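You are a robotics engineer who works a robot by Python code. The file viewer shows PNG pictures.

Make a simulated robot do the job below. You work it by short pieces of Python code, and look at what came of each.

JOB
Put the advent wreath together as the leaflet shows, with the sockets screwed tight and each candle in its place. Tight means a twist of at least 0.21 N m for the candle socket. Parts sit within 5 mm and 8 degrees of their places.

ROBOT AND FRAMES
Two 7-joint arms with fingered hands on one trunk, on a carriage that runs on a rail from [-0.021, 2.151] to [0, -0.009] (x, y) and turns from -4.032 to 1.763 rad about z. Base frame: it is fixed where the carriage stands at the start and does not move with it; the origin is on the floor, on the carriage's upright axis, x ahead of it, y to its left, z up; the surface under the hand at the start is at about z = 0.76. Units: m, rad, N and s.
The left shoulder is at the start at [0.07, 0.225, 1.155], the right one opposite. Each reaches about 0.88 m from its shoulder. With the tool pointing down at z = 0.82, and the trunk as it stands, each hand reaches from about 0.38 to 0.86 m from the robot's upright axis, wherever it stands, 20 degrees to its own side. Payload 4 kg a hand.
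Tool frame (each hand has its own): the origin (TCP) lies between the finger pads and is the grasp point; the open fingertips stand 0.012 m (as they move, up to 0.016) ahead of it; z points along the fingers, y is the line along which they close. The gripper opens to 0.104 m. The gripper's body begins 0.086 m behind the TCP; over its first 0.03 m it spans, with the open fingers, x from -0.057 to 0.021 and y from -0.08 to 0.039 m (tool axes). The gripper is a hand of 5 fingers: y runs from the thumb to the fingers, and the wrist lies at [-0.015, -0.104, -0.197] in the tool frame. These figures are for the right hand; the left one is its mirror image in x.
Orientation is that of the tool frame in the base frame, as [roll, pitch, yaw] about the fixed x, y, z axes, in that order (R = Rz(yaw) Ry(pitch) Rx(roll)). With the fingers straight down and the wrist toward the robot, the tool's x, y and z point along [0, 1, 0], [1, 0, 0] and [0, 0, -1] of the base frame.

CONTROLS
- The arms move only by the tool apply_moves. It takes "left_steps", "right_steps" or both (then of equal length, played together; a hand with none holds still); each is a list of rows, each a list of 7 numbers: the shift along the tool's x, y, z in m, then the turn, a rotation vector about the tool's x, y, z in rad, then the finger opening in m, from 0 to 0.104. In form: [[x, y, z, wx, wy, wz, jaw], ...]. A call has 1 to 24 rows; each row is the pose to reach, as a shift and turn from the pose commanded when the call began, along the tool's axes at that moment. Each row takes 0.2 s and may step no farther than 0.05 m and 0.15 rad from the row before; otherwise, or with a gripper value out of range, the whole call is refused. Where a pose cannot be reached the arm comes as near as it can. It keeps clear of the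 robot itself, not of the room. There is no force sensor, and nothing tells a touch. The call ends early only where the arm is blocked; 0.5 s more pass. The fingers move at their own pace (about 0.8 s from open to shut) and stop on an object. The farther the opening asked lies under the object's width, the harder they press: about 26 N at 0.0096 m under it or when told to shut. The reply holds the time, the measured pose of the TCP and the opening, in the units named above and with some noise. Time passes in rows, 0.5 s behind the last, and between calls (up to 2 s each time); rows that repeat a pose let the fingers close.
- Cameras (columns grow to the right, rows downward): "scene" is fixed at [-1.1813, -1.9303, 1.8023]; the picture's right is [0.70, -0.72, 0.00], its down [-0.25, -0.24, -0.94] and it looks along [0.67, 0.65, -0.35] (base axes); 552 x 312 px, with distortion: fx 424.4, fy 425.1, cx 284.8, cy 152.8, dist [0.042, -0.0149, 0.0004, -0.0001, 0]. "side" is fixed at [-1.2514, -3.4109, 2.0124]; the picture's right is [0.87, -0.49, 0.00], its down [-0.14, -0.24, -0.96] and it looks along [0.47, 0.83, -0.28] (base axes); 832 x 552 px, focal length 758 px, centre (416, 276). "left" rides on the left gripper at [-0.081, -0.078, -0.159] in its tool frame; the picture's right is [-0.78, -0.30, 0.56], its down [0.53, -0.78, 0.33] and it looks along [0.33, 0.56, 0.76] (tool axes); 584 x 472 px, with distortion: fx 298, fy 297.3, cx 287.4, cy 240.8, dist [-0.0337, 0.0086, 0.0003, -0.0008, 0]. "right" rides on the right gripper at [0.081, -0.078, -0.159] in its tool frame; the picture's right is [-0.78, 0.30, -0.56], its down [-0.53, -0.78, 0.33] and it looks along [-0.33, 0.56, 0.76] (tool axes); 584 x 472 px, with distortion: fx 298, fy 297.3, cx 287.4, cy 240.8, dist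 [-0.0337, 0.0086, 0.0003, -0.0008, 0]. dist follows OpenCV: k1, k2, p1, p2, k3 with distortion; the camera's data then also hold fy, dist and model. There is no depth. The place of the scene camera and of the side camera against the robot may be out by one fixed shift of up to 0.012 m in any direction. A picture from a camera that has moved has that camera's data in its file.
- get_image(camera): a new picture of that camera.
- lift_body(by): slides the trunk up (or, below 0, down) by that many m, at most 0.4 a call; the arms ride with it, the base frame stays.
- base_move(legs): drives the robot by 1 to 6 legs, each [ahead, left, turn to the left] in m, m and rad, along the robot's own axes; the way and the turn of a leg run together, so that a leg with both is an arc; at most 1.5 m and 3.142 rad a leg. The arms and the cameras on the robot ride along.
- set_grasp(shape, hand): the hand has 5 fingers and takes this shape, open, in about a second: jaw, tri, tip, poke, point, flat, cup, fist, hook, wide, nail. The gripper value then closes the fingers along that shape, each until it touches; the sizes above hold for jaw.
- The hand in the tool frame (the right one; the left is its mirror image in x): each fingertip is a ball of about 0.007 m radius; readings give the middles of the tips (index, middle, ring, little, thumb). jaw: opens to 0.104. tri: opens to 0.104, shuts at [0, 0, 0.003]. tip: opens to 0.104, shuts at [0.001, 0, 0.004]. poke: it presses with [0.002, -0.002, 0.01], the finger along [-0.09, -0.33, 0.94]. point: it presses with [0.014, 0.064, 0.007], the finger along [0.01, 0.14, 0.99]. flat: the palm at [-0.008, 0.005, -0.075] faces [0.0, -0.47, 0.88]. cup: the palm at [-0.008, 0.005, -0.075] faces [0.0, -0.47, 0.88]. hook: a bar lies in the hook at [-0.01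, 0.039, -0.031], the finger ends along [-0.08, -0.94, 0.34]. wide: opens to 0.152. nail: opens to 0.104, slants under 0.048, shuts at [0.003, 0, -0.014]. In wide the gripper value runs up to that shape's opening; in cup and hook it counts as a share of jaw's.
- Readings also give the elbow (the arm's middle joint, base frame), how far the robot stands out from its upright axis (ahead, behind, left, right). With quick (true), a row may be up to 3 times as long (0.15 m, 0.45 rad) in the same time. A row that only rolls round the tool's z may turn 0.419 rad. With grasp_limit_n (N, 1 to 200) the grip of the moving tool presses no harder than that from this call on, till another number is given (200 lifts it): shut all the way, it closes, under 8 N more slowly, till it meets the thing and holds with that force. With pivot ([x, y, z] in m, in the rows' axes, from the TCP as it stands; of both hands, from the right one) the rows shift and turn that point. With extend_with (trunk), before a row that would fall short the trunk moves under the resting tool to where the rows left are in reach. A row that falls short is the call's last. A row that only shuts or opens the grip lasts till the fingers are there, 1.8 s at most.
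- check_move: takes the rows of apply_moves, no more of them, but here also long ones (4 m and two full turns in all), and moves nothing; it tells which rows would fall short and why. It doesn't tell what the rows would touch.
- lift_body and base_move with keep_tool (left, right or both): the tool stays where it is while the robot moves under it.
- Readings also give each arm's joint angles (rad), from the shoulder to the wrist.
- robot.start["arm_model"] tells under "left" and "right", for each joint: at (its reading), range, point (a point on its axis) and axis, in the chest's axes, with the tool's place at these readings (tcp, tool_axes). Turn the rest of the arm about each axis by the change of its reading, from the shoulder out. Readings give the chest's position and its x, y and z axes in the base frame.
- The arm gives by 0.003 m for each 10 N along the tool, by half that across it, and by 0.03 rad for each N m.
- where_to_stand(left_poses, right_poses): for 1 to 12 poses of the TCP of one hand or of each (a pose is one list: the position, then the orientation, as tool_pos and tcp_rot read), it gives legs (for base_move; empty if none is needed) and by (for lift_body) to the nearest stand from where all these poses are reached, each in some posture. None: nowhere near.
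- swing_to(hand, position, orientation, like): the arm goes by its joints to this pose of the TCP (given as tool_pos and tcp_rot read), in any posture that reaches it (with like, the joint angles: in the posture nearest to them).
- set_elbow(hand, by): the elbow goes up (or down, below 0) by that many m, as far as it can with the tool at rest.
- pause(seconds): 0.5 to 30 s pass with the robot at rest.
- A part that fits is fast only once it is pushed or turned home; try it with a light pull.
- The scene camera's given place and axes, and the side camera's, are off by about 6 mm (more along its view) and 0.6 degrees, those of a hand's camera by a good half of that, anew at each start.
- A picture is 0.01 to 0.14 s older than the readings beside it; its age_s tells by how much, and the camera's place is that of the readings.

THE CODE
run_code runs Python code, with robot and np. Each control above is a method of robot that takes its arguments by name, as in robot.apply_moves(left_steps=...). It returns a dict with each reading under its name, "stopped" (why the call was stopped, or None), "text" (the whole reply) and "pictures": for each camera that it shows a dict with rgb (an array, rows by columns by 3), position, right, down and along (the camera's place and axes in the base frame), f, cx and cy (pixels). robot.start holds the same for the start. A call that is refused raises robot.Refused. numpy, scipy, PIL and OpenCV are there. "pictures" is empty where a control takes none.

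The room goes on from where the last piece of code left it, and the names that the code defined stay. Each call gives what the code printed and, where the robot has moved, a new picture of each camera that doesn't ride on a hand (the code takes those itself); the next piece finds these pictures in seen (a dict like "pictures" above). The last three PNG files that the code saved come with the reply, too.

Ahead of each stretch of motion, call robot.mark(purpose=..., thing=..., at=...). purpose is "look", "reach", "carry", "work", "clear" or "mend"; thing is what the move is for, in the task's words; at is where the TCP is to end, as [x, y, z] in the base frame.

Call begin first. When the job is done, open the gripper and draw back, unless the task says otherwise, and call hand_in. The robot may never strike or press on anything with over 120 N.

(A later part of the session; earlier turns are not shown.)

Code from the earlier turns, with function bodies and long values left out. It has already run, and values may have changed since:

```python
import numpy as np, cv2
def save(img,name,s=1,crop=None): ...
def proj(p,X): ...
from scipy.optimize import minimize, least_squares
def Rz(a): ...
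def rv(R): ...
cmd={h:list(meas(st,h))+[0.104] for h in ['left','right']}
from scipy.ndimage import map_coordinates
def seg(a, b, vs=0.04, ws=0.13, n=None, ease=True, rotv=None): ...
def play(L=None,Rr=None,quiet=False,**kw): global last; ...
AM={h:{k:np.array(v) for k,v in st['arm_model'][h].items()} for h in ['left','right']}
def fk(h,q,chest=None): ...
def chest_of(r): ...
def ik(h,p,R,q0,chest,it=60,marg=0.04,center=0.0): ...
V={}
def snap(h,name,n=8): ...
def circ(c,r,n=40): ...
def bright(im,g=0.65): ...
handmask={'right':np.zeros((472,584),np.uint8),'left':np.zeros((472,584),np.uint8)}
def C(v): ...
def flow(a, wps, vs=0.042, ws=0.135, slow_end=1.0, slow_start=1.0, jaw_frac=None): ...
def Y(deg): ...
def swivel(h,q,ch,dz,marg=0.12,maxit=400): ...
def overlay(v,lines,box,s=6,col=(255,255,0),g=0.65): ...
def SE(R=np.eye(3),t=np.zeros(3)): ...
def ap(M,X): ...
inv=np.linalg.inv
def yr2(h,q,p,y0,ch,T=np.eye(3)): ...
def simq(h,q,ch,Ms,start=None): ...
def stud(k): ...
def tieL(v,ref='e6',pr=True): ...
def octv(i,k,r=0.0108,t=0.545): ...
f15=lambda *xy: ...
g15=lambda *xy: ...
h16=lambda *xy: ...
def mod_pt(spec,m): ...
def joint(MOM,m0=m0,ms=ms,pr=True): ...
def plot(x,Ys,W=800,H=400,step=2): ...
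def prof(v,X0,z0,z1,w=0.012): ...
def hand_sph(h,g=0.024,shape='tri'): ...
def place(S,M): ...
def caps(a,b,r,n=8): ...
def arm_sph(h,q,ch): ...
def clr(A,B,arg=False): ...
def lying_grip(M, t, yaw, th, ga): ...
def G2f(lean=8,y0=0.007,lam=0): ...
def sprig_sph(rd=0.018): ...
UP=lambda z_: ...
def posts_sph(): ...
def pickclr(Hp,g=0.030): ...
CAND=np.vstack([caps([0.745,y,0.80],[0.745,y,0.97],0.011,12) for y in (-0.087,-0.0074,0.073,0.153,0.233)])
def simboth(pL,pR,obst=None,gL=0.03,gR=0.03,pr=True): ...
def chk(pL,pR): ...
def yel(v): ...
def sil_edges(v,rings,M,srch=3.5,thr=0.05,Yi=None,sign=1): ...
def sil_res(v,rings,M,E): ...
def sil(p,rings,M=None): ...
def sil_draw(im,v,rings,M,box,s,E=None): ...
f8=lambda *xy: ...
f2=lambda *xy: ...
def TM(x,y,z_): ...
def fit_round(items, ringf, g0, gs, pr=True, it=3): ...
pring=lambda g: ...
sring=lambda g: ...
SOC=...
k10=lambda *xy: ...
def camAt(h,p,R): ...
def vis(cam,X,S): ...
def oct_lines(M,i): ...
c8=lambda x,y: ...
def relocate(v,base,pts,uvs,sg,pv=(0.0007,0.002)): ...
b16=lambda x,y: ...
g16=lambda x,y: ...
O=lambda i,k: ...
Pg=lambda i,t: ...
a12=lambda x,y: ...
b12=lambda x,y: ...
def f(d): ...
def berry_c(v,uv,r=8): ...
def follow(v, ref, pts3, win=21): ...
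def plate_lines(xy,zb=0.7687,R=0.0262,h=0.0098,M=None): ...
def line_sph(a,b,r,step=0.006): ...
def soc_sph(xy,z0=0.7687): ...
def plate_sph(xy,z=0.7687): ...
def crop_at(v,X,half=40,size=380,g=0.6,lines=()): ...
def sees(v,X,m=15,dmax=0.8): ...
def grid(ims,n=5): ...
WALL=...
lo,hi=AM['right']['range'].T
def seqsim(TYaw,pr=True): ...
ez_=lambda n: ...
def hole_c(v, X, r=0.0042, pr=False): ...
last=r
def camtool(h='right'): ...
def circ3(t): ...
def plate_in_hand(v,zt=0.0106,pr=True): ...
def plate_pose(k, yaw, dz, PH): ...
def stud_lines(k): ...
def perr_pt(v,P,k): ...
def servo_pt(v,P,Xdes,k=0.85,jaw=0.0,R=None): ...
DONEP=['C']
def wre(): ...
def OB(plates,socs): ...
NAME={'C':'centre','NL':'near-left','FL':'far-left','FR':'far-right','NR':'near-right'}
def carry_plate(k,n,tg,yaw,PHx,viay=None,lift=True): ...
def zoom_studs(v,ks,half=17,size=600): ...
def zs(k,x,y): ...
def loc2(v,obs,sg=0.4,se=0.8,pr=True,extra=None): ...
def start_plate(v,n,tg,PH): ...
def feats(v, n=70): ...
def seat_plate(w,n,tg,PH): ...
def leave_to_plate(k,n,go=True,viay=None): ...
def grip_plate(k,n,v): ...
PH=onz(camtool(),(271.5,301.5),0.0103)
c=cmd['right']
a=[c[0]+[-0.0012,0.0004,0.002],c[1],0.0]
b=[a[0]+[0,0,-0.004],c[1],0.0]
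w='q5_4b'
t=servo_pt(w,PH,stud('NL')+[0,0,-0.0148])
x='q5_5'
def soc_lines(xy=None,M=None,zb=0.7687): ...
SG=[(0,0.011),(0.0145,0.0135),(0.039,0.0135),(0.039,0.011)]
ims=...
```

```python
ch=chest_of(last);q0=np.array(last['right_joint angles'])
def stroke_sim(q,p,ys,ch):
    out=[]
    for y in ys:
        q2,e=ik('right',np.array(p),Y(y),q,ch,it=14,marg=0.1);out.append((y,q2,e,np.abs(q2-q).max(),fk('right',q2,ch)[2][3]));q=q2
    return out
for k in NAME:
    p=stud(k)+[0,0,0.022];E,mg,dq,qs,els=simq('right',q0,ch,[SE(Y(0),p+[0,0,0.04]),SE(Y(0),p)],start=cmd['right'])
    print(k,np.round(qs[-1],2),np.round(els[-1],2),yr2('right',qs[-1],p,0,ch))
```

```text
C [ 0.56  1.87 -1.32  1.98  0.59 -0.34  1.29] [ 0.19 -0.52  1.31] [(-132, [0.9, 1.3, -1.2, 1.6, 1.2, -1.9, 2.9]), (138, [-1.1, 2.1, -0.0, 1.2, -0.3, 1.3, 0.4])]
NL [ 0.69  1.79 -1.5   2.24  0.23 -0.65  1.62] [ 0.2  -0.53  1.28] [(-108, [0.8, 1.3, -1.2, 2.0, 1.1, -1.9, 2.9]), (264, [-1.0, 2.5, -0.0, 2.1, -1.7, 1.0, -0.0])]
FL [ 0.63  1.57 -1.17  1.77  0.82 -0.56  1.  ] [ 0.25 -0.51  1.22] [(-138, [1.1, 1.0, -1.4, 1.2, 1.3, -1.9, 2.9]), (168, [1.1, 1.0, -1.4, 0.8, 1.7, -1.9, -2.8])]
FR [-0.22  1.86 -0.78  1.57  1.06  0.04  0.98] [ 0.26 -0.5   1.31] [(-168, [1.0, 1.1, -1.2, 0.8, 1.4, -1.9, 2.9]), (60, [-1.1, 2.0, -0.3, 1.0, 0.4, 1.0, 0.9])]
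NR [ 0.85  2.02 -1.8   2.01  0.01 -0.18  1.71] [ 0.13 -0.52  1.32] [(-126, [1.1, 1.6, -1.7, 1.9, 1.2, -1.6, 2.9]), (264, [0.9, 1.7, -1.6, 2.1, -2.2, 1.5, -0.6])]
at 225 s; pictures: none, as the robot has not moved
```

```python
RACK=np.vstack([line_sph([x_,-0.13,0.788],[x_,0.275,0.788],0.012,0.01) for x_ in (0.737,0.753)])
for s in 'CBAED':
    ob=np.vstack([WALL,CAND,RACK]+[soc_sph(SOC[j]) for j in 'CBAED'['CBAED'.index(s)+1:]])
    print(s,[(y,round(clr(place(hand_sph('right',0.029),SE(Y(y),[*SOC[s],0.803])),ob)*1e3)) for y in range(-20,110,10)])
def arrive(q,s,ys,k,y0,start=None):
    p=stud(k)+[0,0,0.026]
    Ms=[SE(Y(ys),[*SOC[s],0.86]),SE(Y(ys),[*SOC[s],0.803]),SE(Y(ys),[*SOC[s],0.86]),SE(Y((ys+y0)/2),[0.52,-0.2,0.9]),SE(Y(y0),[*p[:2],0.92]),SE(Y(y0),p)]
    E,mg,dq,qs,els=simq('right',q,ch,Ms,start=start);return E,qs[-1],p
for k in NAME:
    for y0 in (20,45,70):
        E,q1,p=arrive(q0,'C',50,k,y0,cmd['right'])
        o=stroke_sim(q1,p,np.arange(y0,-130,-10),ch);ok=[a for a in o if a[2]<1e-3 and np.minimum(a[1]-lo,hi-a[1]).min()>0.2]
        print(k,y0,'E %.4f'%E,np.round(q1,2),'elb',np.round(o[0][4],2),'end',ok[-1][0],np.round(ok[-1][1],2),'max dq/10deg %.2f at %d'%max((a[3],a[0]) for a in ok))
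```

```text
C [(-20, 56), (-10, 57), (0, 56), (10, 57), (20, 58), (30, 59), (40, 55), (50, 52), (60, 49), (70, 47), (80, 46), (90, 45), (100, 46)]
B [(-20, 46), (-10, 41), (0, 35), (10, 30), (20, 25), (30, 20), (40, 16), (50, 14), (60, 13), (70, 14), (80, 13), (90, 13), (100, 15)]
A [(-20, 122), (-10, 121), (0, 120), (10, 120), (20, 121), (30, 123), (40, 126), (50, 130), (60, 135), (70, 141), (80, 146), (90, 143), (100, 138)]
E [(-20, 6), (-10, 9), (0, 12), (10, 15), (20, 11), (30, 8), (40, 6), (50, 4), (60, 3), (70, 3), (80, 3), (90, 2), (100, 3)]
D [(-20, 28), (-10, 25), (0, 23), (10, 24), (20, 24), (30, 24), (40, 26), (50, 24), (60, 19), (70, 16), (80, 15), (90, 18), (100, 23)]
C 20 E 0.0002 [ 0.7   1.87 -1.42  1.87  1.75 -0.2  -0.17] elb [ 0.19 -0.52  1.3 ] end -120 [ 1.2   1.39 -1.6   1.72  1.2  -1.8   2.76] max dq/10deg 0.85 at 10
C 45 E 0.0002 [ 1.01  1.81 -1.61  1.69  2.39 -0.55 -1.19] elb [ 0.18 -0.53  1.27] end -5 [-0.55  2.23 -0.71  2.01  2.54  0.44 -0.11] max dq/10deg 0.82 at 15
C 70 E 0.0002 [ 0.95  1.7  -1.51  1.5   2.49 -0.9  -1.62] elb [ 0.22 -0.52  1.25] end 0 [-0.43  2.16 -0.76  1.98  2.48  0.36 -0.22] max dq/10deg 0.57 at 10
NL 20 E 0.0002 [ 0.91  1.83 -1.68  2.16  0.52 -0.34  1.01] elb [ 0.18 -0.53  1.28] end -90 [ 1.25  1.36 -1.81  2.11  0.95 -1.74  2.75] max dq/10deg 0.24 at 10
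NL 45 E 0.0002 [ 0.86  1.82 -1.59  2.01  1.94 -0.26 -0.71] elb [ 0.19 -0.53  1.28] end -85 [ 1.47  1.36 -2.06  2.14  0.92 -1.68  2.71] max dq/10deg 0.85 at 35
NL 70 E 0.0002 [ 0.92  1.75 -1.58  1.86  2.33 -0.6  -1.41] elb [ 0.2  -0.53  1.26] end -90 [ 1.42  1.35 -1.99  2.11  0.97 -1.71  2.77] max dq/10deg 1.01 at 30
FL 20 E 0.0002 [ 0.8   1.58 -1.34  1.67  1.43 -0.4   0.13] elb [ 0.25 -0.51  1.23] end -90 [ 0.91  1.18 -1.22  1.59  0.84 -1.74  2.29] max dq/10deg 0.49 at 10
FL 45 E 0.0002 [ 0.88  1.53 -1.38  1.49  2.18 -0.58 -0.95] elb [ 0.26 -0.51  1.22] end -95 [ 0.97  1.17 -1.28  1.55  0.89 -1.76  2.36] max dq/10deg 0.53 at 15
FL 70 E 0.0002 [ 0.92  1.42 -1.34  1.27  2.33 -0.95 -1.47] elb [ 0.29 -0.49  1.2 ] end -100 [ 0.98  1.15 -1.28  1.52  0.92 -1.8   2.42] max dq/10deg 0.52 at 20
FR 20 E 0.0002 [ 0.99  1.72 -1.65  1.43  2.43 -0.41 -0.95] elb [ 0.21 -0.53  1.25] end -120 [ 0.87  1.33 -1.21  1.34  1.06 -1.71  2.43] max dq/10deg 0.75 at 0
FR 45 E 0.0002 [ 0.98  1.62 -1.62  1.19  2.67 -0.79 -1.52] elb [ 0.24 -0.52  1.23] end -125 [ 0.78  1.3  -1.07  1.29  1.05 -1.77  2.47] max dq/10deg 1.03 at -5
FR 70 E 0.0003 [ 0.9   1.48 -1.46  0.92  2.59 -1.19 -1.86] elb [ 0.27 -0.5   1.2 ] end -20 [-0.8   2.22 -0.62  1.68  2.47  0.34  0.29] max dq/10deg 0.67 at 0
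NR 20 E 0.0002 [ 0.09  2.02 -1.34  1.9   1.29  0.37  0.36] elb [ 0.22 -0.5   1.36] end -10 [ 0.01  2.04 -1.27  2.07  2.52  0.45 -0.39] max dq/10deg 0.49 at 0
NR 45 E 0.0002 [ 1.26  2.   -1.96  1.73  2.49 -0.59 -1.48] elb [ 0.11 -0.53  1.27] end 5 [ 0.69  2.02 -1.7   1.99  2.57  0.12 -0.88] max dq/10deg 0.23 at 5
NR 70 E 0.0002 [ 1.07  1.88 -1.81  1.57  2.62 -0.88 -1.89] elb [ 0.16 -0.53  1.27] end 60 [ 1.06  1.92 -1.83  1.63  2.66 -0.75 -1.79] max dq/10deg 0.13 at 60
at 225 s; pictures: none, as the robot has not moved
```

```python
def rng(q,p,y0,ch,mg=0.17,dmax=0.32):
    r=[]
    for sg in (-1,1):
        qq=q.copy();y=y0;zs_=[]
        while abs(y-y0)<260:
            q2,e=ik('right',np.array(p),Y(y+sg*10),qq,ch,it=14,marg=0.05)
            if e>1e-3 or np.abs(q2-qq).max()>dmax or np.minimum(q2-lo,hi-q2).min()<mg: break
            qq=q2;y+=sg*10
        r.append((int(y),np.round(qq,1).tolist(),round(fk('right',qq,ch)[2][3][2],2)))
    return r
for k in NAME:
    p=stud(k)+[0,0,0.024];E,mg,dq,qs,els=simq('right',q0,ch,[SE(Y(0),p+[0,0,0.04]),SE(Y(-20),p)],start=cmd['right'])
    for ze in (1.18,1.12,1.06):
        q1,el=swivel('right',qs[-1],ch,ze-els[-1][2]);print(k,np.round(el,2),np.round(q1,1),rng(q1,p,-20,ch))
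```

```text
C [ 0.13 -0.53  1.18] [ 2.   2.  -2.3  2.1  0.6 -0.9  1.1] [(-30, [2.0, 1.9, -2.4, 2.1, 0.6, -1.1, 1.3], np.float64(1.18)), (0, [1.8, 2.0, -2.2, 2.0, 0.9, -0.7, 0.6], np.float64(1.2))]
C [ 0.12 -0.52  1.13] [ 2.2  2.1 -2.4  2.1  0.6 -1.   1. ] [(-20, [2.2, 2.1, -2.4, 2.1, 0.6, -1.0, 1.0], np.float64(1.13)), (10, [2.0, 2.0, -2.3, 1.9, 1.2, -0.7, 0.2], np.float64(1.17))]
C [ 0.12 -0.52  1.13] [ 2.2  2.1 -2.4  2.1  0.6 -1.   1. ] [(-20, [2.2, 2.1, -2.4, 2.1, 0.6, -1.0, 1.0], np.float64(1.13)), (10, [2.0, 2.0, -2.3, 1.9, 1.2, -0.7, 0.2], np.float64(1.17))]
NL [ 0.18 -0.53  1.21] [ 1.8  1.8 -2.4  2.3  0.3 -1.1  1.6] [(-20, [1.8, 1.8, -2.4, 2.3, 0.3, -1.1, 1.6], np.float64(1.21)), (20, [1.5, 1.9, -2.1, 2.2, 0.8, -0.4, 0.7], np.float64(1.24))]
NL [ 0.18 -0.53  1.21] [ 1.8  1.8 -2.4  2.3  0.3 -1.1  1.6] [(-20, [1.8, 1.8, -2.4, 2.3, 0.3, -1.1, 1.6], np.float64(1.21)), (20, [1.5, 1.9, -2.1, 2.2, 0.8, -0.4, 0.7], np.float64(1.24))]
NL [ 0.18 -0.53  1.21] [ 1.8  1.8 -2.4  2.3  0.3 -1.1  1.6] [(-20, [1.8, 1.8, -2.4, 2.3, 0.3, -1.1, 1.6], np.float64(1.21)), (20, [1.5, 1.9, -2.1, 2.2, 0.8, -0.4, 0.7], np.float64(1.24))]
FL [ 0.25 -0.51  1.18] [-0.1  1.4 -0.3  1.8  0.6 -0.9  1.3] [(-70, [0.3, 1.0, -0.3, 1.7, 0.4, -1.7, 1.8], np.float64(1.06)), (0, [-0.2, 1.6, -0.3, 1.8, 0.8, -0.6, 1.0], np.float64(1.23))]
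FL [ 0.22 -0.5   1.12] [-0.2  1.2 -0.   1.8  0.6 -1.1  1.1] [(-70, [0.2, 0.9, -0.2, 1.7, 0.3, -1.8, 1.6], np.float64(1.03)), (10, [-0.6, 1.4, 0.1, 1.7, 1.1, -0.6, 0.5], np.float64(1.19))]
FL [ 0.2  -0.48  1.06] [-0.2  1.   0.1  1.8  0.5 -1.2  0.9] [(-70, [0.2, 0.8, -0.1, 1.7, 0.1, -1.8, 1.5], np.float64(1.0)), (20, [-0.4, 1.3, 0.2, 1.7, 1.3, -0.7, -0.0], np.float64(1.13))]
FR [ 0.16 -0.53  1.18] [ 2.1  1.9 -2.4  1.7  0.9 -0.7  0.8] [(-20, [2.1, 1.9, -2.4, 1.7, 0.9, -0.7, 0.8], np.float64(1.18)), (-10, [2.0, 1.9, -2.4, 1.6, 1.1, -0.6, 0.5], np.float64(1.19))]
FR [ 0.16 -0.53  1.17] [ 2.1  1.9 -2.4  1.7  0.9 -0.7  0.8] [(-20, [2.1, 1.9, -2.4, 1.7, 0.9, -0.7, 0.8], np.float64(1.17)), (-10, [2.0, 1.9, -2.4, 1.6, 1.1, -0.6, 0.5], np.float64(1.18))]
FR [ 0.16 -0.53  1.17] [ 2.1  1.9 -2.4  1.7  0.9 -0.7  0.8] [(-20, [2.1, 1.9, -2.4, 1.7, 0.9, -0.7, 0.8], np.float64(1.17)), (-10, [2.0, 1.9, -2.4, 1.6, 1.1, -0.6, 0.5], np.float64(1.18))]
NR [ 0.03 -0.51  1.18] [ 1.8  2.3 -2.2  2.1  0.6 -0.8  0.9] [(-40, [2.0, 2.3, -2.4, 2.2, 0.5, -1.1, 1.3], np.float64(1.14)), (0, [1.5, 2.2, -2.1, 2.0, 1.0, -0.4, 0.5], np.float64(1.24))]
NR [ 0.01 -0.49  1.12] [ 2.   2.4 -2.3  2.1  0.7 -0.9  0.7] [(-20, [2.0, 2.4, -2.3, 2.1, 0.7, -0.9, 0.7], np.float64(1.12)), (0, [1.8, 2.3, -2.2, 2.0, 1.1, -0.6, 0.2], np.float64(1.18))]
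NR [ 0.   -0.48  1.1 ] [ 2.1  2.4 -2.3  2.1  0.7 -0.9  0.6] [(-20, [2.1, 2.4, -2.3, 2.1, 0.7, -0.9, 0.6], np.float64(1.1)), (-20, [2.1, 2.4, -2.3, 2.1, 0.7, -0.9, 0.6], np.float64(1.1))]
at 225 s; pictures: none, as the robot has not moved
```

```python
print(ch)
def ch_at(hd,dz=0.0):
    Rr_=Rz(hd-0.30);return (Rr_@np.array(ch[0])+[0,0,dz],Rr_@np.array(ch[1])) if isinstance(ch,(tuple,list)) else None
print({k:last[k] for k in last if 'chest' in k or 'base' in k or 'head' in k or 'trunk' in k})
```

```text
(array([ 0.0003, -0.0001,  1.2346]), array([[ 0.9548, -0.2972, -0.0008],
       [ 0.2972,  0.9548,  0.0004],
       [ 0.0006, -0.0006,  1.    ]]))
{'trunk travel left (down, up)': [-0.731, 0.209], 'robot x, y, heading': [0.0023, -0.0013, 0.301], 'chest position': [0.0003, -0.0001, 1.2346], 'chest axes': [[0.9548, 0.2972, 0.0006], [-0.2972, 0.9548, -0.0006], [-0.0008, 0.0004, 1.0]]}
at 225 s; pictures: none, as the robot has not moved
```

```python
import time
def rng2(q,p,y0,ch,mg=0.17,dmax=0.42,st=15):
    r=[]
    for sg in (-1,1):
        qq=q.copy();y=y0
        while abs(y-y0)<260:
            q2,e=ik('right',np.array(p),Y(y+sg*st),qq,ch,it=10,marg=0.05)
            if e>1e-3 or np.abs(q2-qq).max()>dmax or np.minimum(q2-lo,hi-q2).min()<mg: break
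            qq=q2;y+=sg*st
        r.append((int(y),qq))
    return r
t0_=time.time();RES={}
for hd in (0.3,-0.1,-0.4,-0.7):
    for dz in (0.0,-0.12):
        c_=ch_at(hd,dz);row=[]
        for k in NAME:
            p=stud(k)+[0,0,0.024];best=None
            for seed in ([0.6,0.5,-0.8,1.7,0.8,-1.2,0.3],[0.7,0.9,-1.1,1.7,0.8,-0.9,0.5],[0.1,0.5,-0.1,1.7,0.5,-1.3,0.6]):
                q1,e=ik('right',p,Y(-15),seed,c_,it=30,marg=0.2)
                if e>1e-3: continue
                r_=rng2(q1,p,-15,c_);w_=r_[1][0]-r_[0][0]
                if best is None or w_>best[0]: best=(w_,r_[0][0],r_[1][0],round(fk('right',q1,c_)[2][3][2],2),q1,r_)
            RES[hd,dz,k]=best;row.append((k,best[:4] if best else None))
        print(hd,dz,[(k,(b[1],b[2],float(b[3])) if b else None) for k,b in row])
print(time.time()-t0_)
```

```text
0.3 0.0 [('C', (-90, 135, 1.34)), ('NL', (-60, 195, 1.32)), ('FL', (-60, 105, 1.01)), ('FR', (-90, 90, 1.04)), ('NR', (-120, 255, 1.34))]
0.3 -0.12 [('C', (-120, 165, 1.3)), ('NL', None), ('FL', (-45, 90, 0.92)), ('FR', (-60, 75, 0.94)), ('NR', (-120, 255, 1.31))]
-0.1 0.0 [('C', (-60, 105, 1.06)), ('NL', (-45, 120, 0.95)), ('FL', (-75, 90, 1.02)), ('FR', (-90, 75, 1.0)), ('NR', (-75, 105, 1.0))]
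-0.1 -0.12 [('C', (-45, 90, 0.98)), ('NL', (-30, 120, 1.02)), ('FL', (-60, 90, 1.0)), ('FR', (-75, 75, 1.04)), ('NR', (-45, 75, 0.91))]
-0.4 0.0 [('C', (-75, 105, 1.02)), ('NL', (-60, 120, 0.99)), ('FL', (-90, 60, 1.03)), ('FR', (-105, 30, 1.04)), ('NR', (-75, 105, 1.03))]
-0.4 -0.12 [('C', (-60, 90, 1.0)), ('NL', (-30, 105, 0.97)), ('FL', (-75, 60, 0.99)), ('FR', (-90, 45, 1.01)), ('NR', (-60, 90, 1.01))]
-0.7 0.0 [('C', (-90, 45, 1.03)), ('NL', (-75, 105, 0.99)), ('FL', (-30, 0, 1.07)), ('FR', (-60, -15, 1.09)), ('NR', (-90, 75, 1.01))]
-0.7 -0.12 [('C', (-75, 60, 1.0)), ('NL', (-45, 105, 0.96)), ('FL', (-45, 15, 0.99)), ('FR', (-75, 15, 0.99)), ('NR', (-60, 90, 0.98))]
8.087217330932617
at 225 s; pictures: none, as the robot has not moved
```

```python
t0_=time.time()
for hd in (0.05,-0.1,-0.25):
    for dz in (0.0,0.07,0.14):
        c_=ch_at(hd,dz);row=[]
        for k in NAME:
            p=stud(k)+[0,0,0.024];q1,e=ik('right',p,Y(0),[0.6,0.5,-0.8,1.7,0.8,-1.2,0.3],c_,it=30,marg=0.2);res=[]
            if e<1e-3:
                z1=fk('right',q1,c_)[2][3][2]
                for ze in (1.02+dz,1.06+dz,1.10+dz):
                    q2,el=swivel('right',q1,c_,ze-z1,maxit=80);r_=rng2(q2,p,0,c_);res.append((r_[0][0],r_[1][0]))
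            row.append((k,res))
        print(hd,dz,row)
print(time.time()-t0_)
```

```text
0.05 0.0 [('C', [(-60, 105), (-60, 105), (-60, 15)]), ('NL', [(-45, 120), (-45, 30), (-45, 15)]), ('FL', [(-60, 105), (-60, 15), (-75, 0)]), ('FR', [(-90, 90), (-90, 90), (0, 0)]), ('NR', [(0, 0), (0, 0), (0, 0)])]
0.05 0.07 [('C', [(-75, 120), (-75, 15), (-75, 0)]), ('NL', [(-60, 30), (-60, 15), (-60, 15)]), ('FL', [(-90, 15), (-90, 0), (-90, 0)]), ('FR', [(-120, 75), (0, 0), (0, 0)]), ('NR', [(-120, 0), (-120, 0), (-120, 0)])]
0.05 0.14 [('C', [(-105, 15), (-105, 0), (-90, 0)]), ('NL', [(-90, 15), (-75, 15), (-90, 15)]), ('FL', [(-120, 0), (-120, 0), (-120, 0)]), ('FR', [(0, 0), (0, 0), (0, 0)]), ('NR', [(-135, 0), (-120, 0), (-105, 0)])]
-0.1 0.0 [('C', [(-60, 90), (-60, 105), (-60, 15)]), ('NL', [(-45, 120), (-45, 30), (-45, 15)]), ('FL', [(-75, 90), (-75, 15), (-75, 0)]), ('FR', [(-90, 75), (-90, 75), (0, 0)]), ('NR', [(-75, 105), (-60, 105), (-60, 15)])]
-0.1 0.07 [('C', [(-75, 120), (-75, 0), (-75, 0)]), ('NL', [(-60, 30), (-60, 15), (-60, 15)]), ('FL', [(-120, 15), (-120, 0), (-120, 0)]), ('FR', [(-135, 0), (0, 0), (0, 0)]), ('NR', [(-90, 120), (-90, 0), (-90, 0)])]
-0.1 0.14 [('C', [(-105, 0), (-105, 0), (-105, 0)]), ('NL', [(-90, 15), (-75, 15), (-90, 30)]), ('FL', [(-105, 0), (-105, 0), (-105, 0)]), ('FR', [(0, 0), (0, 0), (0, 0)]), ('NR', [(-120, 0), (-105, 0), (-105, 0)])]
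-0.25 0.0 [('C', [(-60, 105), (-60, 105), (-75, 15)]), ('NL', [(-45, 120), (-45, 30), (-60, 15)]), ('FL', [(-90, 75), (-90, 15), (-90, 0)]), ('FR', [(-120, 60), (-120, 60), (0, 0)]), ('NR', [(-75, 90), (-75, 105), (-75, 0)])]
-0.25 0.07 [('C', [(-90, 105), (-75, 0), (-90, 0)]), ('NL', [(-60, 15), (-60, 15), (-75, 15)]), ('FL', [(-105, 15), (-105, 0), (-105, 0)]), ('FR', [(-105, 0), (0, 0), (0, 0)]), ('NR', [(-90, 120), (-90, 0), (-90, 0)])]
-0.25 0.14 [('C', [(-135, 0), (-135, 0), (-135, 0)]), ('NL', [(-90, 15), (-90, 15), (-105, 30)]), ('FL', [(-90, 0), (0, 0), (-90, 0)]), ('FR', [(0, 0), (0, 0), (0, 0)]), ('NR', [(-120, 0), (-105, 0), (-105, 0)])]
18.968127489089966
at 225 s; pictures: none, as the robot has not moved
```

```python
sord='ABCDE'
for s in sord:
    ob=np.vstack([WALL,CAND,RACK]+[soc_sph(SOC[j]) for j in sord[sord.index(s)+1:]])
    print(s,[(y,round(clr(place(hand_sph('right',0.029),SE(Y(y),[*SOC[s],0.803])),ob)*1e3)) for y in range(-20,120,10)])
def socseq(hd,SY,TS,YS,YE,ze=None,yA=None,pr=True):
    c2=ch_at(hd);dR=Rz(hd-0.3)
    Ms=[SE(Y(8),[*stud('NL')[:2],0.89]),SE(Y(SY['A']),[*SOC['A'],0.86]),SE(Y(SY['A']),[*SOC['A'],0.803]),SE(Y(SY['A']),[*SOC['A'],0.87])]
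    E,mg,dq,qs,els=simq('right',q0,ch,Ms,start=cmd['right']);q=qs[-1];print('A',round(E,4),np.round(qs[2],2),np.round(els[2],2))
    if ze is not None: q,el=swivel('right',q,ch,ze)
    for s in sord:
        k=TS[s];p=stud(k)+[0,0,0.026]
        Ms=([] if s=='A' else [SE(Y(50),[0.52,-0.22,0.92]),SE(Y(SY[s]),[*SOC[s],0.86]),SE(Y(SY[s]),[*SOC[s],0.803]),SE(Y(SY[s]),[*SOC[s],0.88])])+[SE(Y(YS[k]),[*p[:2],0.93]),SE(Y(YS[k]),p)]
        E,mg,dq,qs,els=simq('right',q,c2,Ms)
        if E>0.005: print(s,'fail',E,len(qs));return
        if s!='A': print(s,round(E,4),round(mg,2),np.round(qs[2],2),np.round(els[2],2))
        r_=rng2(qs[-1],p,YS[k],c2,st=10,dmax=0.28);print('   ',k,round(mg,2),np.round(qs[-1],2),np.round(els[-1],2),'range',r_[0][0],r_[1][0],np.round(r_[0][1],1))
        o=stroke_sim(qs[-1],p,np.arange(YS[k],YE-1,-10),c2);q=o[-1][1];print('       min|q6| %.2f'%min(abs(a[1][5]) for a in o),'elbow z',np.round([a[4][2] for a in o][::2],2))
        E,mg,dq,qs,els=simq('right',q,c2,[SE(Y(YE),[*p[:2],0.93])]);q=qs[-1]
    return q
SY={'A':100,'B':75,'C':75,'D':40,'E':60};TS={'A':'FL','B':'NL','C':'NR','D':'FR','E':'C'};YS={'FL':80,'NL':100,'NR':90,'FR':65,'C':90}
socseq(-0.1,SY,TS,YS,0)
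```

```text
A [(-20, 34), (-10, 38), (0, 40), (10, 38), (20, 33), (30, 29), (40, 24), (50, 20), (60, 17), (70, 16), (80, 16), (90, 18), (100, 21), (110, 26)]
B [(-20, 91), (-10, 95), (0, 97), (10, 99), (20, 101), (30, 101), (40, 96), (50, 93), (60, 90), (70, 88), (80, 88), (90, 90), (100, 93), (110, 96)]
C [(-20, 56), (-10, 57), (0, 56), (10, 57), (20, 58), (30, 59), (40, 55), (50, 52), (60, 49), (70, 47), (80, 46), (90, 45), (100, 46), (110, 47)]
D [(-20, 17), (-10, 22), (0, 23), (10, 24), (20, 24), (30, 24), (40, 26), (50, 23), (60, 18), (70, 14), (80, 10), (90, 6), (100, 4), (110, 4)]
E [(-20, 6), (-10, 9), (0, 12), (10, 15), (20, 11), (30, 8), (40, 6), (50, 4), (60, 3), (70, 3), (80, 3), (90, 3), (100, 3), (110, 3)]
A 0.0002 [ 0.88  0.58 -1.26  1.53  1.42 -0.92 -0.72] [ 0.4  -0.29  1.05]
    FL 0.56 [ 1.1   0.64 -1.08  0.76  1.83 -1.39 -1.55] [ 0.28 -0.45  1.12] range 40 100 [ 1.   0.9 -1.1  1.2  1.6 -0.9 -0.6]
       min|q6| 0.76 elbow z [1.12 1.11 1.11 1.12 1.12]
B 0.0001 0.6 [ 0.97  0.32 -1.46  1.51  1.18 -0.82 -0.29] [ 0.31 -0.35  1.05]
    NL 0.6 [ 1.    0.98 -1.25  1.45  1.95 -1.32 -1.55] [ 0.2  -0.52  1.13] range 50 150 [ 0.9  1.2 -1.3  1.8  1.6 -0.7 -0.6]
       min|q6| 0.64 elbow z [1.13 1.14 1.15 1.16 1.16 1.14]
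C 0.0001 0.41 [ 0.91  0.73 -1.45  1.79  1.3  -0.77 -0.46] [ 0.24 -0.46  1.07]
    NR 0.41 [ 0.96  1.21 -1.25  1.31  2.1  -1.34 -1.76] [ 0.13 -0.55  1.16] range 40 140 [ 0.9  1.5 -1.3  1.7  2.  -0.6 -0.9]
       min|q6| 0.47 elbow z [1.16 1.18 1.19 1.21 1.21]
D 0.0002 0.49 [ 1.05  0.33 -1.35  1.06  1.2  -0.72 -0.12] [ 0.32 -0.35  1.08]
    FR 0.49 [ 1.08  0.83 -1.08  0.64  1.94 -1.36 -1.61] [ 0.24 -0.49  1.13] range 25 75 [ 0.9  1.1 -1.1  1.2  1.8 -0.8 -0.7]
       min|q6| 0.65 elbow z [1.13 1.13 1.14 1.15]
E 0.0002 0.51 [ 1.08  0.3  -1.26  0.73  1.69 -0.89 -0.98] [ 0.33 -0.34  1.09]
    C 0.51 [ 1.06  0.94 -1.16  1.1   1.97 -1.45 -1.64] [ 0.21 -0.51  1.14] range 40 120 [ 0.9  1.2 -1.2  1.5  1.8 -0.8 -0.7]
       min|q6| 0.68 elbow z [1.14 1.14 1.15 1.17 1.17]
at 225 s; pictures: none, as the robot has not moved
```

```python
def lagdev(q,p,y0,y1,ch,rate,tau=0.07):
    n=int(np.ceil(abs(np.radians(y1-y0))/rate));ts=np.arange(0,n*0.2+0.6,0.01);s=np.clip(ts/(n*0.2),0,1);ys=y0+(y1-y0)*s
    Q=[];qq=q
    for i in range(0,len(ts),10): qq,e=ik('right',p,Y(ys[i]),qq,ch,it=10,marg=0.05);Q.append(qq)
    Q=np.array([np.interp(ts,ts[::10],np.array(Q)[:,j]) for j in range(7)]).T;a=Q[0].copy();b=a.copy();dev=[]
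    for i in range(len(ts)):
        a+=(Q[i]-a)*0.01/tau;b+=(a-b)*0.01/tau
        if i%5==0: dev.append(fk('right',b,ch)[0]-p)
    dev=np.array(dev);return round(np.linalg.norm(dev[:,:2],axis=1).max()*1e3,1),round(np.abs(dev[:,2]).max()*1e3,1)
c2=ch_at(-0.1);p=stud('FL')+[0,0,0.026];q1,e=ik('right',p,Y(80),[1.1,0.64,-1.08,0.76,1.83,-1.39,-1.55],c2)
for dz in (0,-0.04,-0.08):
    q2,el=swivel('right',q1,c2,dz) if dz else (q1,fk('right',q1,c2)[2][3]);r_=rng2(q2,p,80,c2,st=10,dmax=0.5)
    print(np.round(el,2),np.round(q2,2),r_[0][0],r_[1][0],[(rt,lagdev(q2,p,80,-70,c2,rt)) for rt in (0.14,0.2,0.28,0.4)])
m=AM['right'];print(m['tool_axes']@m['axis'][6],m['tool_axes']@(m['point'][6]-m['tcp']))
```

```text
[ 0.28 -0.45  1.12] [ 1.1   0.64 -1.08  0.76  1.83 -1.39 -1.55] -80 100 [(0.14, (np.float64(0.4), np.float64(0.4))), (0.2, (np.float64(0.8), np.float64(0.7))), (0.28, (np.float64(1.6), np.float64(1.4))), (0.4, (np.float64(3.1), np.float64(2.6)))]
[ 0.28 -0.42  1.07] [ 0.95  0.52 -0.53  0.76  1.37 -1.57 -1.55] -80 100 [(0.14, (np.float64(0.2), np.float64(0.3))), (0.2, (np.float64(0.4), np.float64(0.6))), (0.28, (np.float64(0.8), np.float64(1.1))), (0.4, (np.float64(1.6), np.float64(2.1)))]
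[ 0.31 -0.35  1.05] [ 0.9   0.26  0.21  0.76  0.64 -1.81 -1.7 ] -30 100 [(0.14, (np.float64(0.3), np.float64(0.3))), (0.2, (np.float64(0.5), np.float64(0.5))), (0.28, (np.float64(0.8), np.float64(0.9))), (0.4, (np.float64(1.5), np.float64(1.8)))]
[0.0001 0.6018 0.7987] [-0.015  -0.0714 -0.1534]
at 225 s; pictures: none, as the robot has not moved
```

```python
def socseq(hd,SY,TS,YS,YE,ze=None):
    c2=ch_at(hd)
    Ms=[SE(Y(8),[*stud('NL')[:2],0.89]),SE(Y(SY['A']),[*SOC['A'],0.86]),SE(Y(SY['A']),[*SOC['A'],0.803]),SE(Y(SY['A']),[*SOC['A'],0.87])]
    E,mg,dq,qs,els=simq('right',q0,ch,Ms,start=cmd['right']);q=qs[-1];print('A',round(E,4),np.round(qs[2],2),np.round(els[2],2))
    if ze is not None: q,el=swivel('right',q,ch,ze);print('swivel',np.round(q,2),np.round(el,2))
    for s in sord:
        k=TS[s];p=stud(k)+[0,0,0.026]
        Ms=([] if s=='A' else [SE(Y(50),[0.52,-0.22,0.92]),SE(Y(SY[s]),[*SOC[s],0.86]),SE(Y(SY[s]),[*SOC[s],0.803]),SE(Y(SY[s]),[*SOC[s],0.88])])+[SE(Y(YS[k]),[*p[:2],0.93]),SE(Y(YS[k]),p)]
        E,mg,dq,qs,els=simq('right',q,c2,Ms)
        if E>0.005: print(s,'fail',E,len(qs));return
        if s!='A': print(s,round(E,4),round(mg,2),np.round(qs[2],2),np.round(els[2],2))
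        r_=rng2(qs[-1],p,YS[k],c2,st=10,dmax=0.5);print('   ',k,round(mg,2),np.round(qs[-1],2),np.round(els[-1],2),'range',r_[0][0],r_[1][0],np.round(r_[0][1],1),'dev',lagdev(qs[-1],p,YS[k],r_[0][0],c2,0.25))
        o=stroke_sim(qs[-1],p,np.arange(YS[k],YE-1,-10),c2);q=o[-1][1]
        E,mg,dq,qs,els=simq('right',q,c2,[SE(Y(YE),[*p[:2],0.93])]);q=qs[-1]
    return q
SY={'A':100,'B':75,'C':75,'D':50,'E':40}
for hd,ze in ((-0.1,-0.04),(-0.2,-0.04)): print('---',hd,ze);socseq(hd,SY,TS,YS,20,ze)
```

```text
--- -0.1 -0.04
A 0.0002 [ 0.88  0.58 -1.26  1.53  1.42 -0.92 -0.72] [ 0.4  -0.29  1.05]
swivel [ 0.8   0.56 -0.99  1.65  1.32 -1.17 -0.64] [ 0.39 -0.29  1.04]
    FL 0.47 [ 1.03  0.6  -0.86  0.76  1.65 -1.46 -1.54] [ 0.28 -0.44  1.1 ] range -80 100 [ 0.8  0.5 -0.8  1.3  0.2 -1.8  1.7] dev (np.float64(1.1), np.float64(1.0))
B 0.0001 0.49 [ 0.8   0.28 -1.23  1.51  1.07 -0.98 -0.39] [ 0.28 -0.33  1.01]
    NL 0.49 [ 0.82  0.93 -0.96  1.45  1.81 -1.43 -1.52] [ 0.19 -0.51  1.1 ] range -50 140 [ 0.5  0.8 -0.8  2.   0.3 -1.8  1.6] dev (np.float64(1.3), np.float64(1.2))
C 0.0001 0.5 [ 0.71  0.69 -1.17  1.79  1.22 -0.93 -0.53] [ 0.21 -0.45  1.03]
    NR 0.5 [ 0.75  1.17 -0.93  1.31  1.97 -1.42 -1.72] [ 0.13 -0.55  1.13] range -80 130 [ 0.6  1.1 -0.9  1.9  0.5 -1.7  2. ] dev (np.float64(2.3), np.float64(1.8))
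D 0.0001 0.51 [ 0.95  0.27 -1.08  0.97  1.22 -0.87 -0.51] [ 0.32 -0.33  1.05]
    FR 0.51 [ 1.01  0.8  -0.84  0.64  1.75 -1.43 -1.59] [ 0.24 -0.48  1.11] range -105 75 [ 0.9  0.6 -0.8  1.1  0.4 -1.8  1.9] dev (np.float64(1.5), np.float64(1.2))
E 0.0002 0.42 [ 0.94  0.35 -1.06  0.98  1.17 -0.83 -0.38] [ 0.31 -0.36  1.05]
    C 0.42 [ 0.93  0.9  -0.9   1.1   1.81 -1.54 -1.61] [ 0.21 -0.5   1.11] range -70 110 [ 0.7  0.9 -0.9  1.8  0.4 -1.8  1.7] dev (np.float64(1.1), np.float64(1.1))
--- -0.2 -0.04
A 0.0002 [ 0.88  0.58 -1.26  1.53  1.42 -0.92 -0.72] [ 0.4  -0.29  1.05]
swivel [ 0.8   0.56 -0.99  1.65  1.32 -1.17 -0.64] [ 0.39 -0.29  1.04]
    FL 0.46 [ 1.14  0.4  -0.91  0.53  1.61 -1.48 -1.64] [ 0.29 -0.41  1.11] range -80 80 [ 0.9  0.3 -0.9  1.2  0.2 -1.8  1.7] dev (np.float64(1.1), np.float64(0.9))
B 0.0001 0.45 [ 0.84  0.16 -1.28  1.41  1.11 -0.98 -0.46] [ 0.27 -0.32  1.01]
    NL 0.45 [ 0.92  0.78 -1.03  1.35  1.77 -1.48 -1.53] [ 0.18 -0.5   1.09] range -50 130 [ 0.6  0.7 -0.9  2.   0.2 -1.8  1.5] dev (np.float64(1.1), np.float64(1.1))
C 0.0001 0.44 [ 0.78  0.56 -1.24  1.71  1.25 -0.96 -0.58] [ 0.2  -0.44  1.03]
    NR 0.44 [ 0.88  1.01 -1.    1.23  1.9  -1.49 -1.71] [ 0.12 -0.54  1.12] range -80 120 [ 0.7  0.9 -0.9  1.9  0.5 -1.8  1.9] dev (np.float64(1.7), np.float64(1.5))
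D 0.0002 0.37 [ 1.02  0.11 -1.16  0.79  1.31 -0.85 -0.61] [ 0.31 -0.31  1.06]
    FR 0.37 [ 1.15  0.59 -0.94  0.41  1.74 -1.44 -1.68] [ 0.26 -0.46  1.13] range -115 65 [ 1.   0.4 -0.9  0.8  0.4 -1.8  2. ] dev (np.float64(1.8), np.float64(1.1))
E 0.0002 0.4 [ 1.02  0.19 -1.15  0.81  1.26 -0.8  -0.47] [ 0.3  -0.34  1.07]
    C 0.4 [ 1.04  0.74 -1.    0.99  1.79 -1.56 -1.64] [ 0.21 -0.49  1.11] range -70 110 [ 0.8  0.7 -1.   1.7  0.4 -1.8  1.7] dev (np.float64(1.0), np.float64(1.1))
at 225 s; pictures: none, as the robot has not moved
```

```python
SY['A']=80
c=cmd['right'];a0=[c[0]+[0,0,0.0015],c[1],0.064];hv=[np.array([*SOC['A'],0.832]),Y(SY['A']),0.046]
pR=[a0]+flow(a0,[[np.array([c[0][0],c[0][1]+0.003,0.885]),c[1],0.064],[np.array([0.495,-0.13,0.885]),Y(48),0.05],[np.array([SOC['A'][0],SOC['A'][1]-0.012,0.868]),Y(SY['A']),0.046],hv],vs=0.042)
o=simboth(None,pR[2:],OB([],'ABCDE'));print(o[:,2].round(3));chk(None,pR)
assert o[:,2].min()>0.008
robot.mark(purpose='clear',thing='drip plate 5',at=[round(c[0][0],3),round(c[0][1],3),0.885]);play(Rr=pR[:1],quiet=True)
robot.mark(purpose='reach',thing='candle socket 1',at=[*SOC['A'].round(3).tolist(),0.803])
r=play(Rr=pR[1:]);snap('right','k1_1',12)
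SG=[(0,0.0116),(0.0145,0.0143),(0.040,0.0143),(0.040,0.012)]
save(np.hstack([overlay('k1_1',l_,(215,250,305,350),10) for l_ in ([],soc_lines(SOC['A']))]),'a.png');save(bright(V['k1_1']['rgb']),'b.png',2)
```

```text
rows 13 arm-arm 0.340 (row 12) obst L 0.210 R 0.020 (row 12) ik err [0.0001 0.0001] marg [0.48 0.25] 
 qL [-0.2   1.21 -0.19  2.04 -0.16 -0.36 -0.05] qR [ 0.88  0.65 -1.27  1.72  1.09 -0.87 -0.12] elbows [-0.1   0.54  1.11] [ 0.4  -0.31  1.06]
[0.031 0.042 0.058 0.083 0.085 0.08  0.068 0.071 0.055 0.055 0.043 0.029 0.02 ]
right pos [0.5061 0.0982 0.8291] err mm [ 1.3 -0.6 -2.9] rot err [-0.001 -0.001  0.004] gap 0.0465 q [0.92, 0.656, -1.333, 1.709, 1.108, -0.824, -0.108]
at 229 s; pictures: scene, side, a.png, b.png
```

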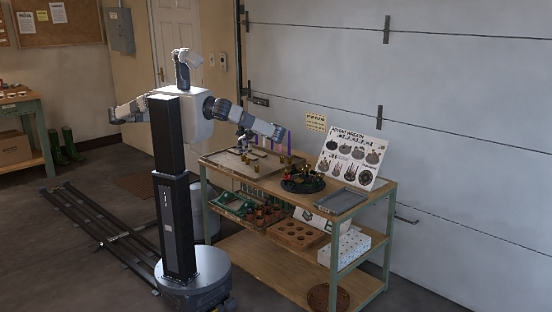

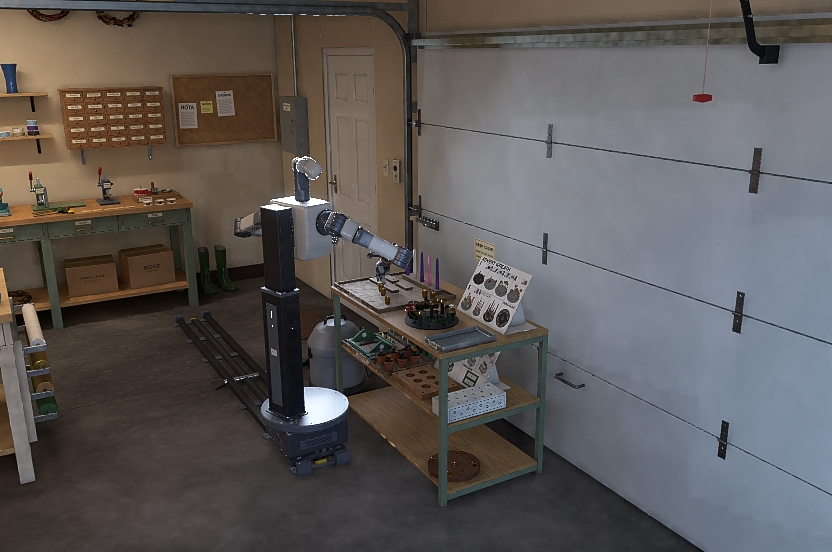

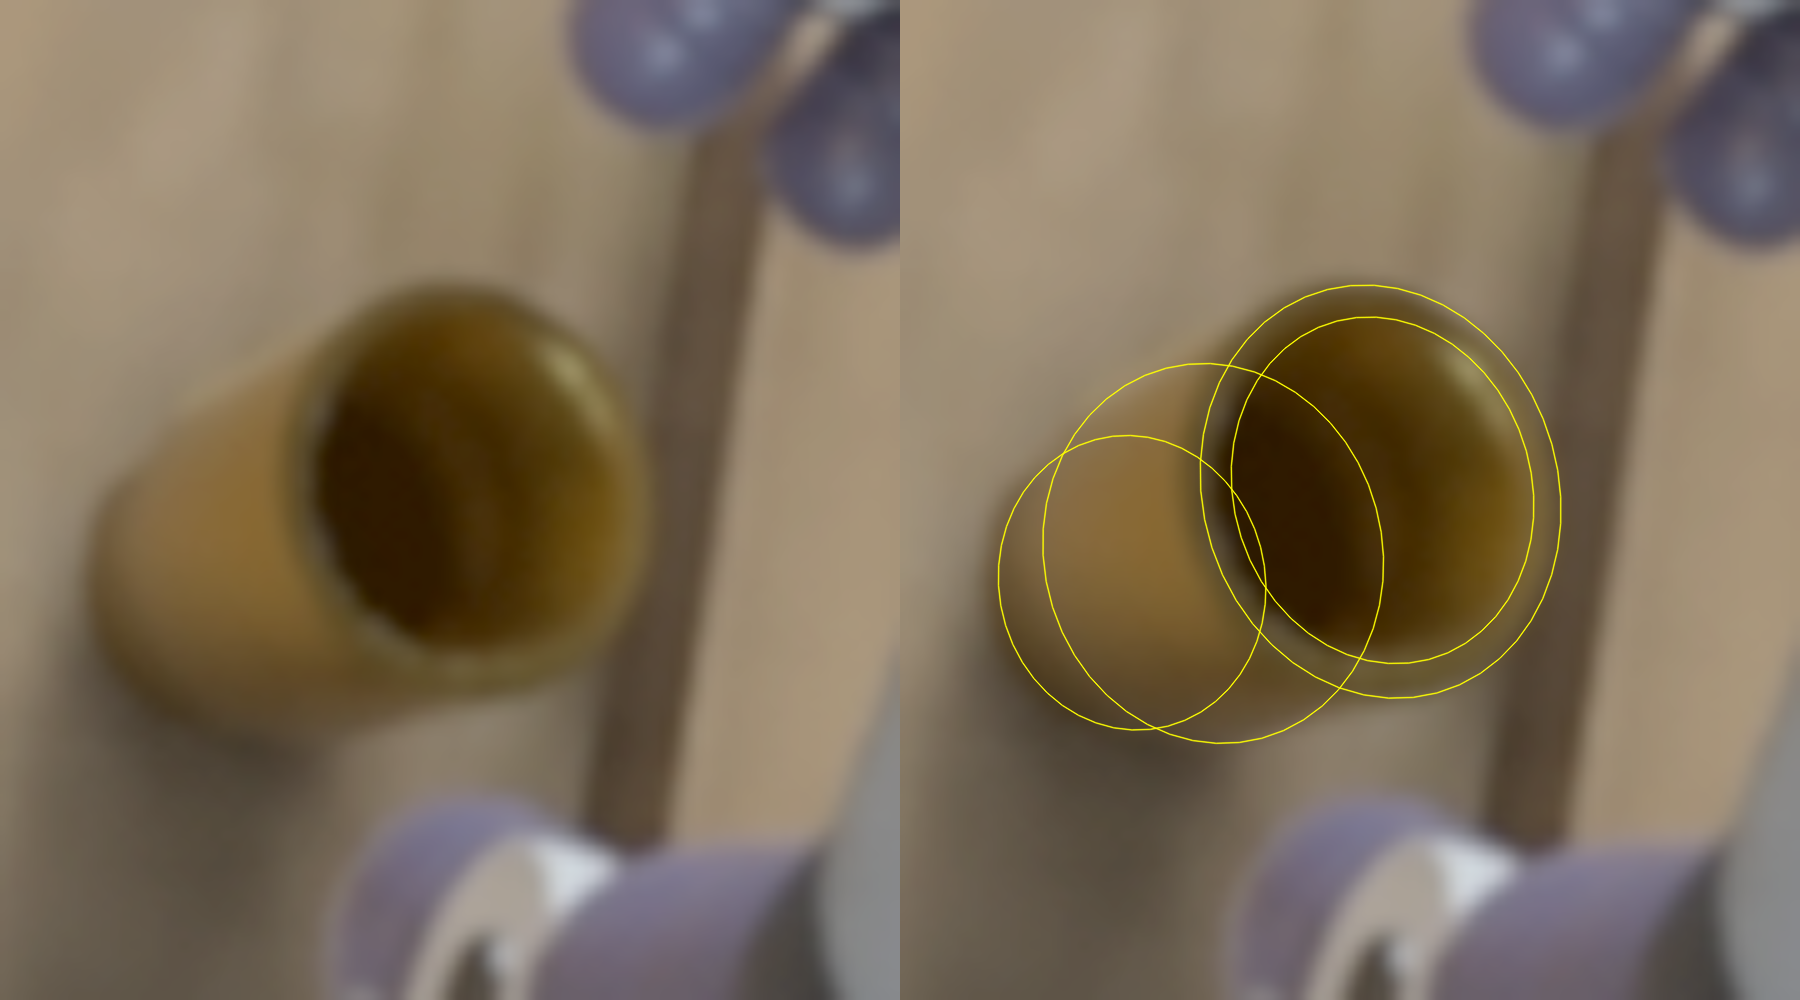

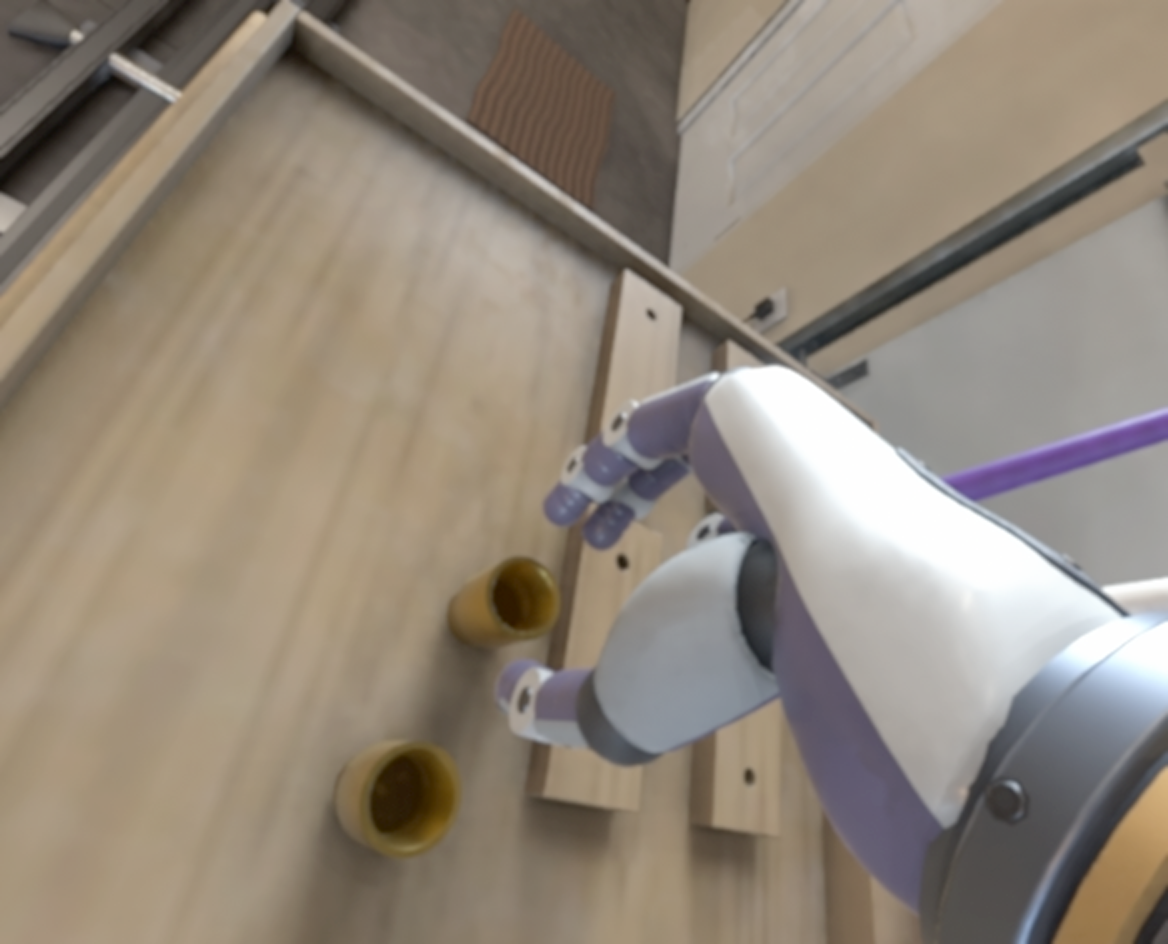

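```python
def fingermask(v):
    im=cv2.GaussianBlur(V[v]['rgb'].astype(np.float32)+4,(0,0),0.7);m=((im[...,2]>im[...,0]*0.98)&(cv2.dilate(handmask['right'],np.ones((31,31),np.uint8))>0)).astype(np.uint8)
    return cv2.dilate(m,cv2.getStructuringElement(cv2.MORPH_ELLIPSE,(7,7)))
def soc_rings(g): return [(0,g[0]),(g[1],g[2]),(g[3],g[2])]
def soc_edges(v,M,g,srch=3.0,outer=True):
    fm=fingermask(v);p=C(v);E=np.zeros((0,2))
    if outer:
        E=sil_edges(v,soc_rings(g),M,srch=srch,thr=0.10);E=np.array([e for e in E if not fm[int(round(e[1])),int(round(e[0]))]]).reshape(-1,2)
    Lg=cv2.GaussianBlur(np.sqrt(V[v]['rgb'].astype(np.float32)[...,:2].mean(2)),(0,0),0.5);I=[]
    dc=inv(M)[:3,:3]@(p['position']-M[:3,3]);a0=np.arctan2(dc[1],dc[0]);cen=proj(p,ap(M,[0,0,g[3]]))[0]
    for a in a0+np.radians(np.arange(-84,85,7)):
        P_=lambda a:ap(M,[g[4]*np.cos(a),g[4]*np.sin(a),g[3]]);u=proj(p,[P_(a),P_(a+0.02)]);t=u[1]-u[0];n=np.array([t[1],-t[0]]);n/=np.linalg.norm(n);n*=np.sign(n@(u[0]-cen))
        if fm[int(u[0,1]),int(u[0,0])]: continue
        ss=np.arange(-srch-1,srch+1.01,0.25);y=map_coordinates(Lg,(u[0]+ss[:,None]*n).T[::-1],order=1);d=y[8:]-y[:-8];k=d.argmax()
        if 0<k<len(d)-1 and d[k]>0.9:
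            w=np.clip(d-0.6*d[k],0,None)*(np.abs(np.arange(len(d))-k)<6);I.append(u[0]+n*(w@ss[4:-4])/w.sum())
    return E,np.array(I).reshape(-1,2)
def soc_res(v,M,g,E,I):
    return np.r_[sil_res(v,soc_rings(g),M,E) if len(E) else [],sil_res(v,[(g[3],g[4])],M,I) if len(I) else []]
items=[('A','k1_1'),('B','k1_1'),('B','q3_1'),('B','g10'),('A','g10'),('E','g10'),('D','d2'),('C','f7'),('B','p1')]
gK=np.array([0.0116,0.0145,0.0143,0.040,0.012]);xs=np.r_[gK,np.concatenate([SOC[s] for s,_ in items])]
for it in range(3):
    EE=[soc_edges(v_,TM(*xs[5+2*j:7+2*j],0.7687),xs[:5],srch=4 if it==0 else 2.5) for j,(s,v_) in enumerate(items[:-1])]
    def f(x,parts=False):
        r_=[soc_res(v_,TM(*x[5+2*j:7+2*j],0.7687),x[:5],*EE[j])/0.4 for j,(s,v_) in enumerate(items[:-1])]
        return r_ if parts else np.r_[np.concatenate(r_),(x[:5]-gK)/0.002,(x[5:]-np.concatenate([SOC[s] for s,_ in items]))/0.003]
    xs=least_squares(f,xs,x_scale=1e-3,loss='cauchy',max_nfev=15).x
gK=xs[:5];print(gK)
for j,(s,v_) in enumerate(items[:-1]): print(s,v_,np.round((xs[5+2*j:7+2*j]-SOC[s])*1e3,1),len(EE[j][0]),len(EE[j][1]),round(np.median(np.abs(f(xs,True)[j]))*0.4,2))
SG=[(0,gK[0]),(gK[1],gK[2]),(gK[3],gK[2]),(gK[3],gK[4])]
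def soc_draw(v,M,E=None,box=(225,250,315,350),s=10):
    im=overlay(v,soc_lines(M=M),box,s)
    if E is not None:
        for e in np.vstack(E): q_=np.round(((e-box[:2]+.5)*s-.5)).astype(int);cv2.circle(im,(int(q_[0]),int(q_[1])),3,(255,0,0),-1)
    return im
save(np.hstack([soc_draw('k1_1',TM(*xs[5:7],0.7687),EE[0],(215,260,295,340)),soc_draw('k1_1',TM(*xs[7:9],0.7687),EE[1],(160,360,240,440))]),'a.png')
```

```text
[0.011  0.0189 0.0127 0.0386 0.0109]
A k1_1 [-1.5 -0.6] 47 23 0.25
B k1_1 [-1.4  0.6] 41 21 0.4
B q3_1 [-0.1  0.8] 50 24 0.48
B g10 [-0.7  0.2] 35 25 0.5
A g10 [-0.6 -0.2] 33 25 0.35
E g10 [-1.6 -0.1] 33 25 0.3
D d2 [-2.4 -0.9] 45 25 0.24
C f7 [-0.1  0.7] 50 25 0.32
at 229 s; pictures: a.png
```

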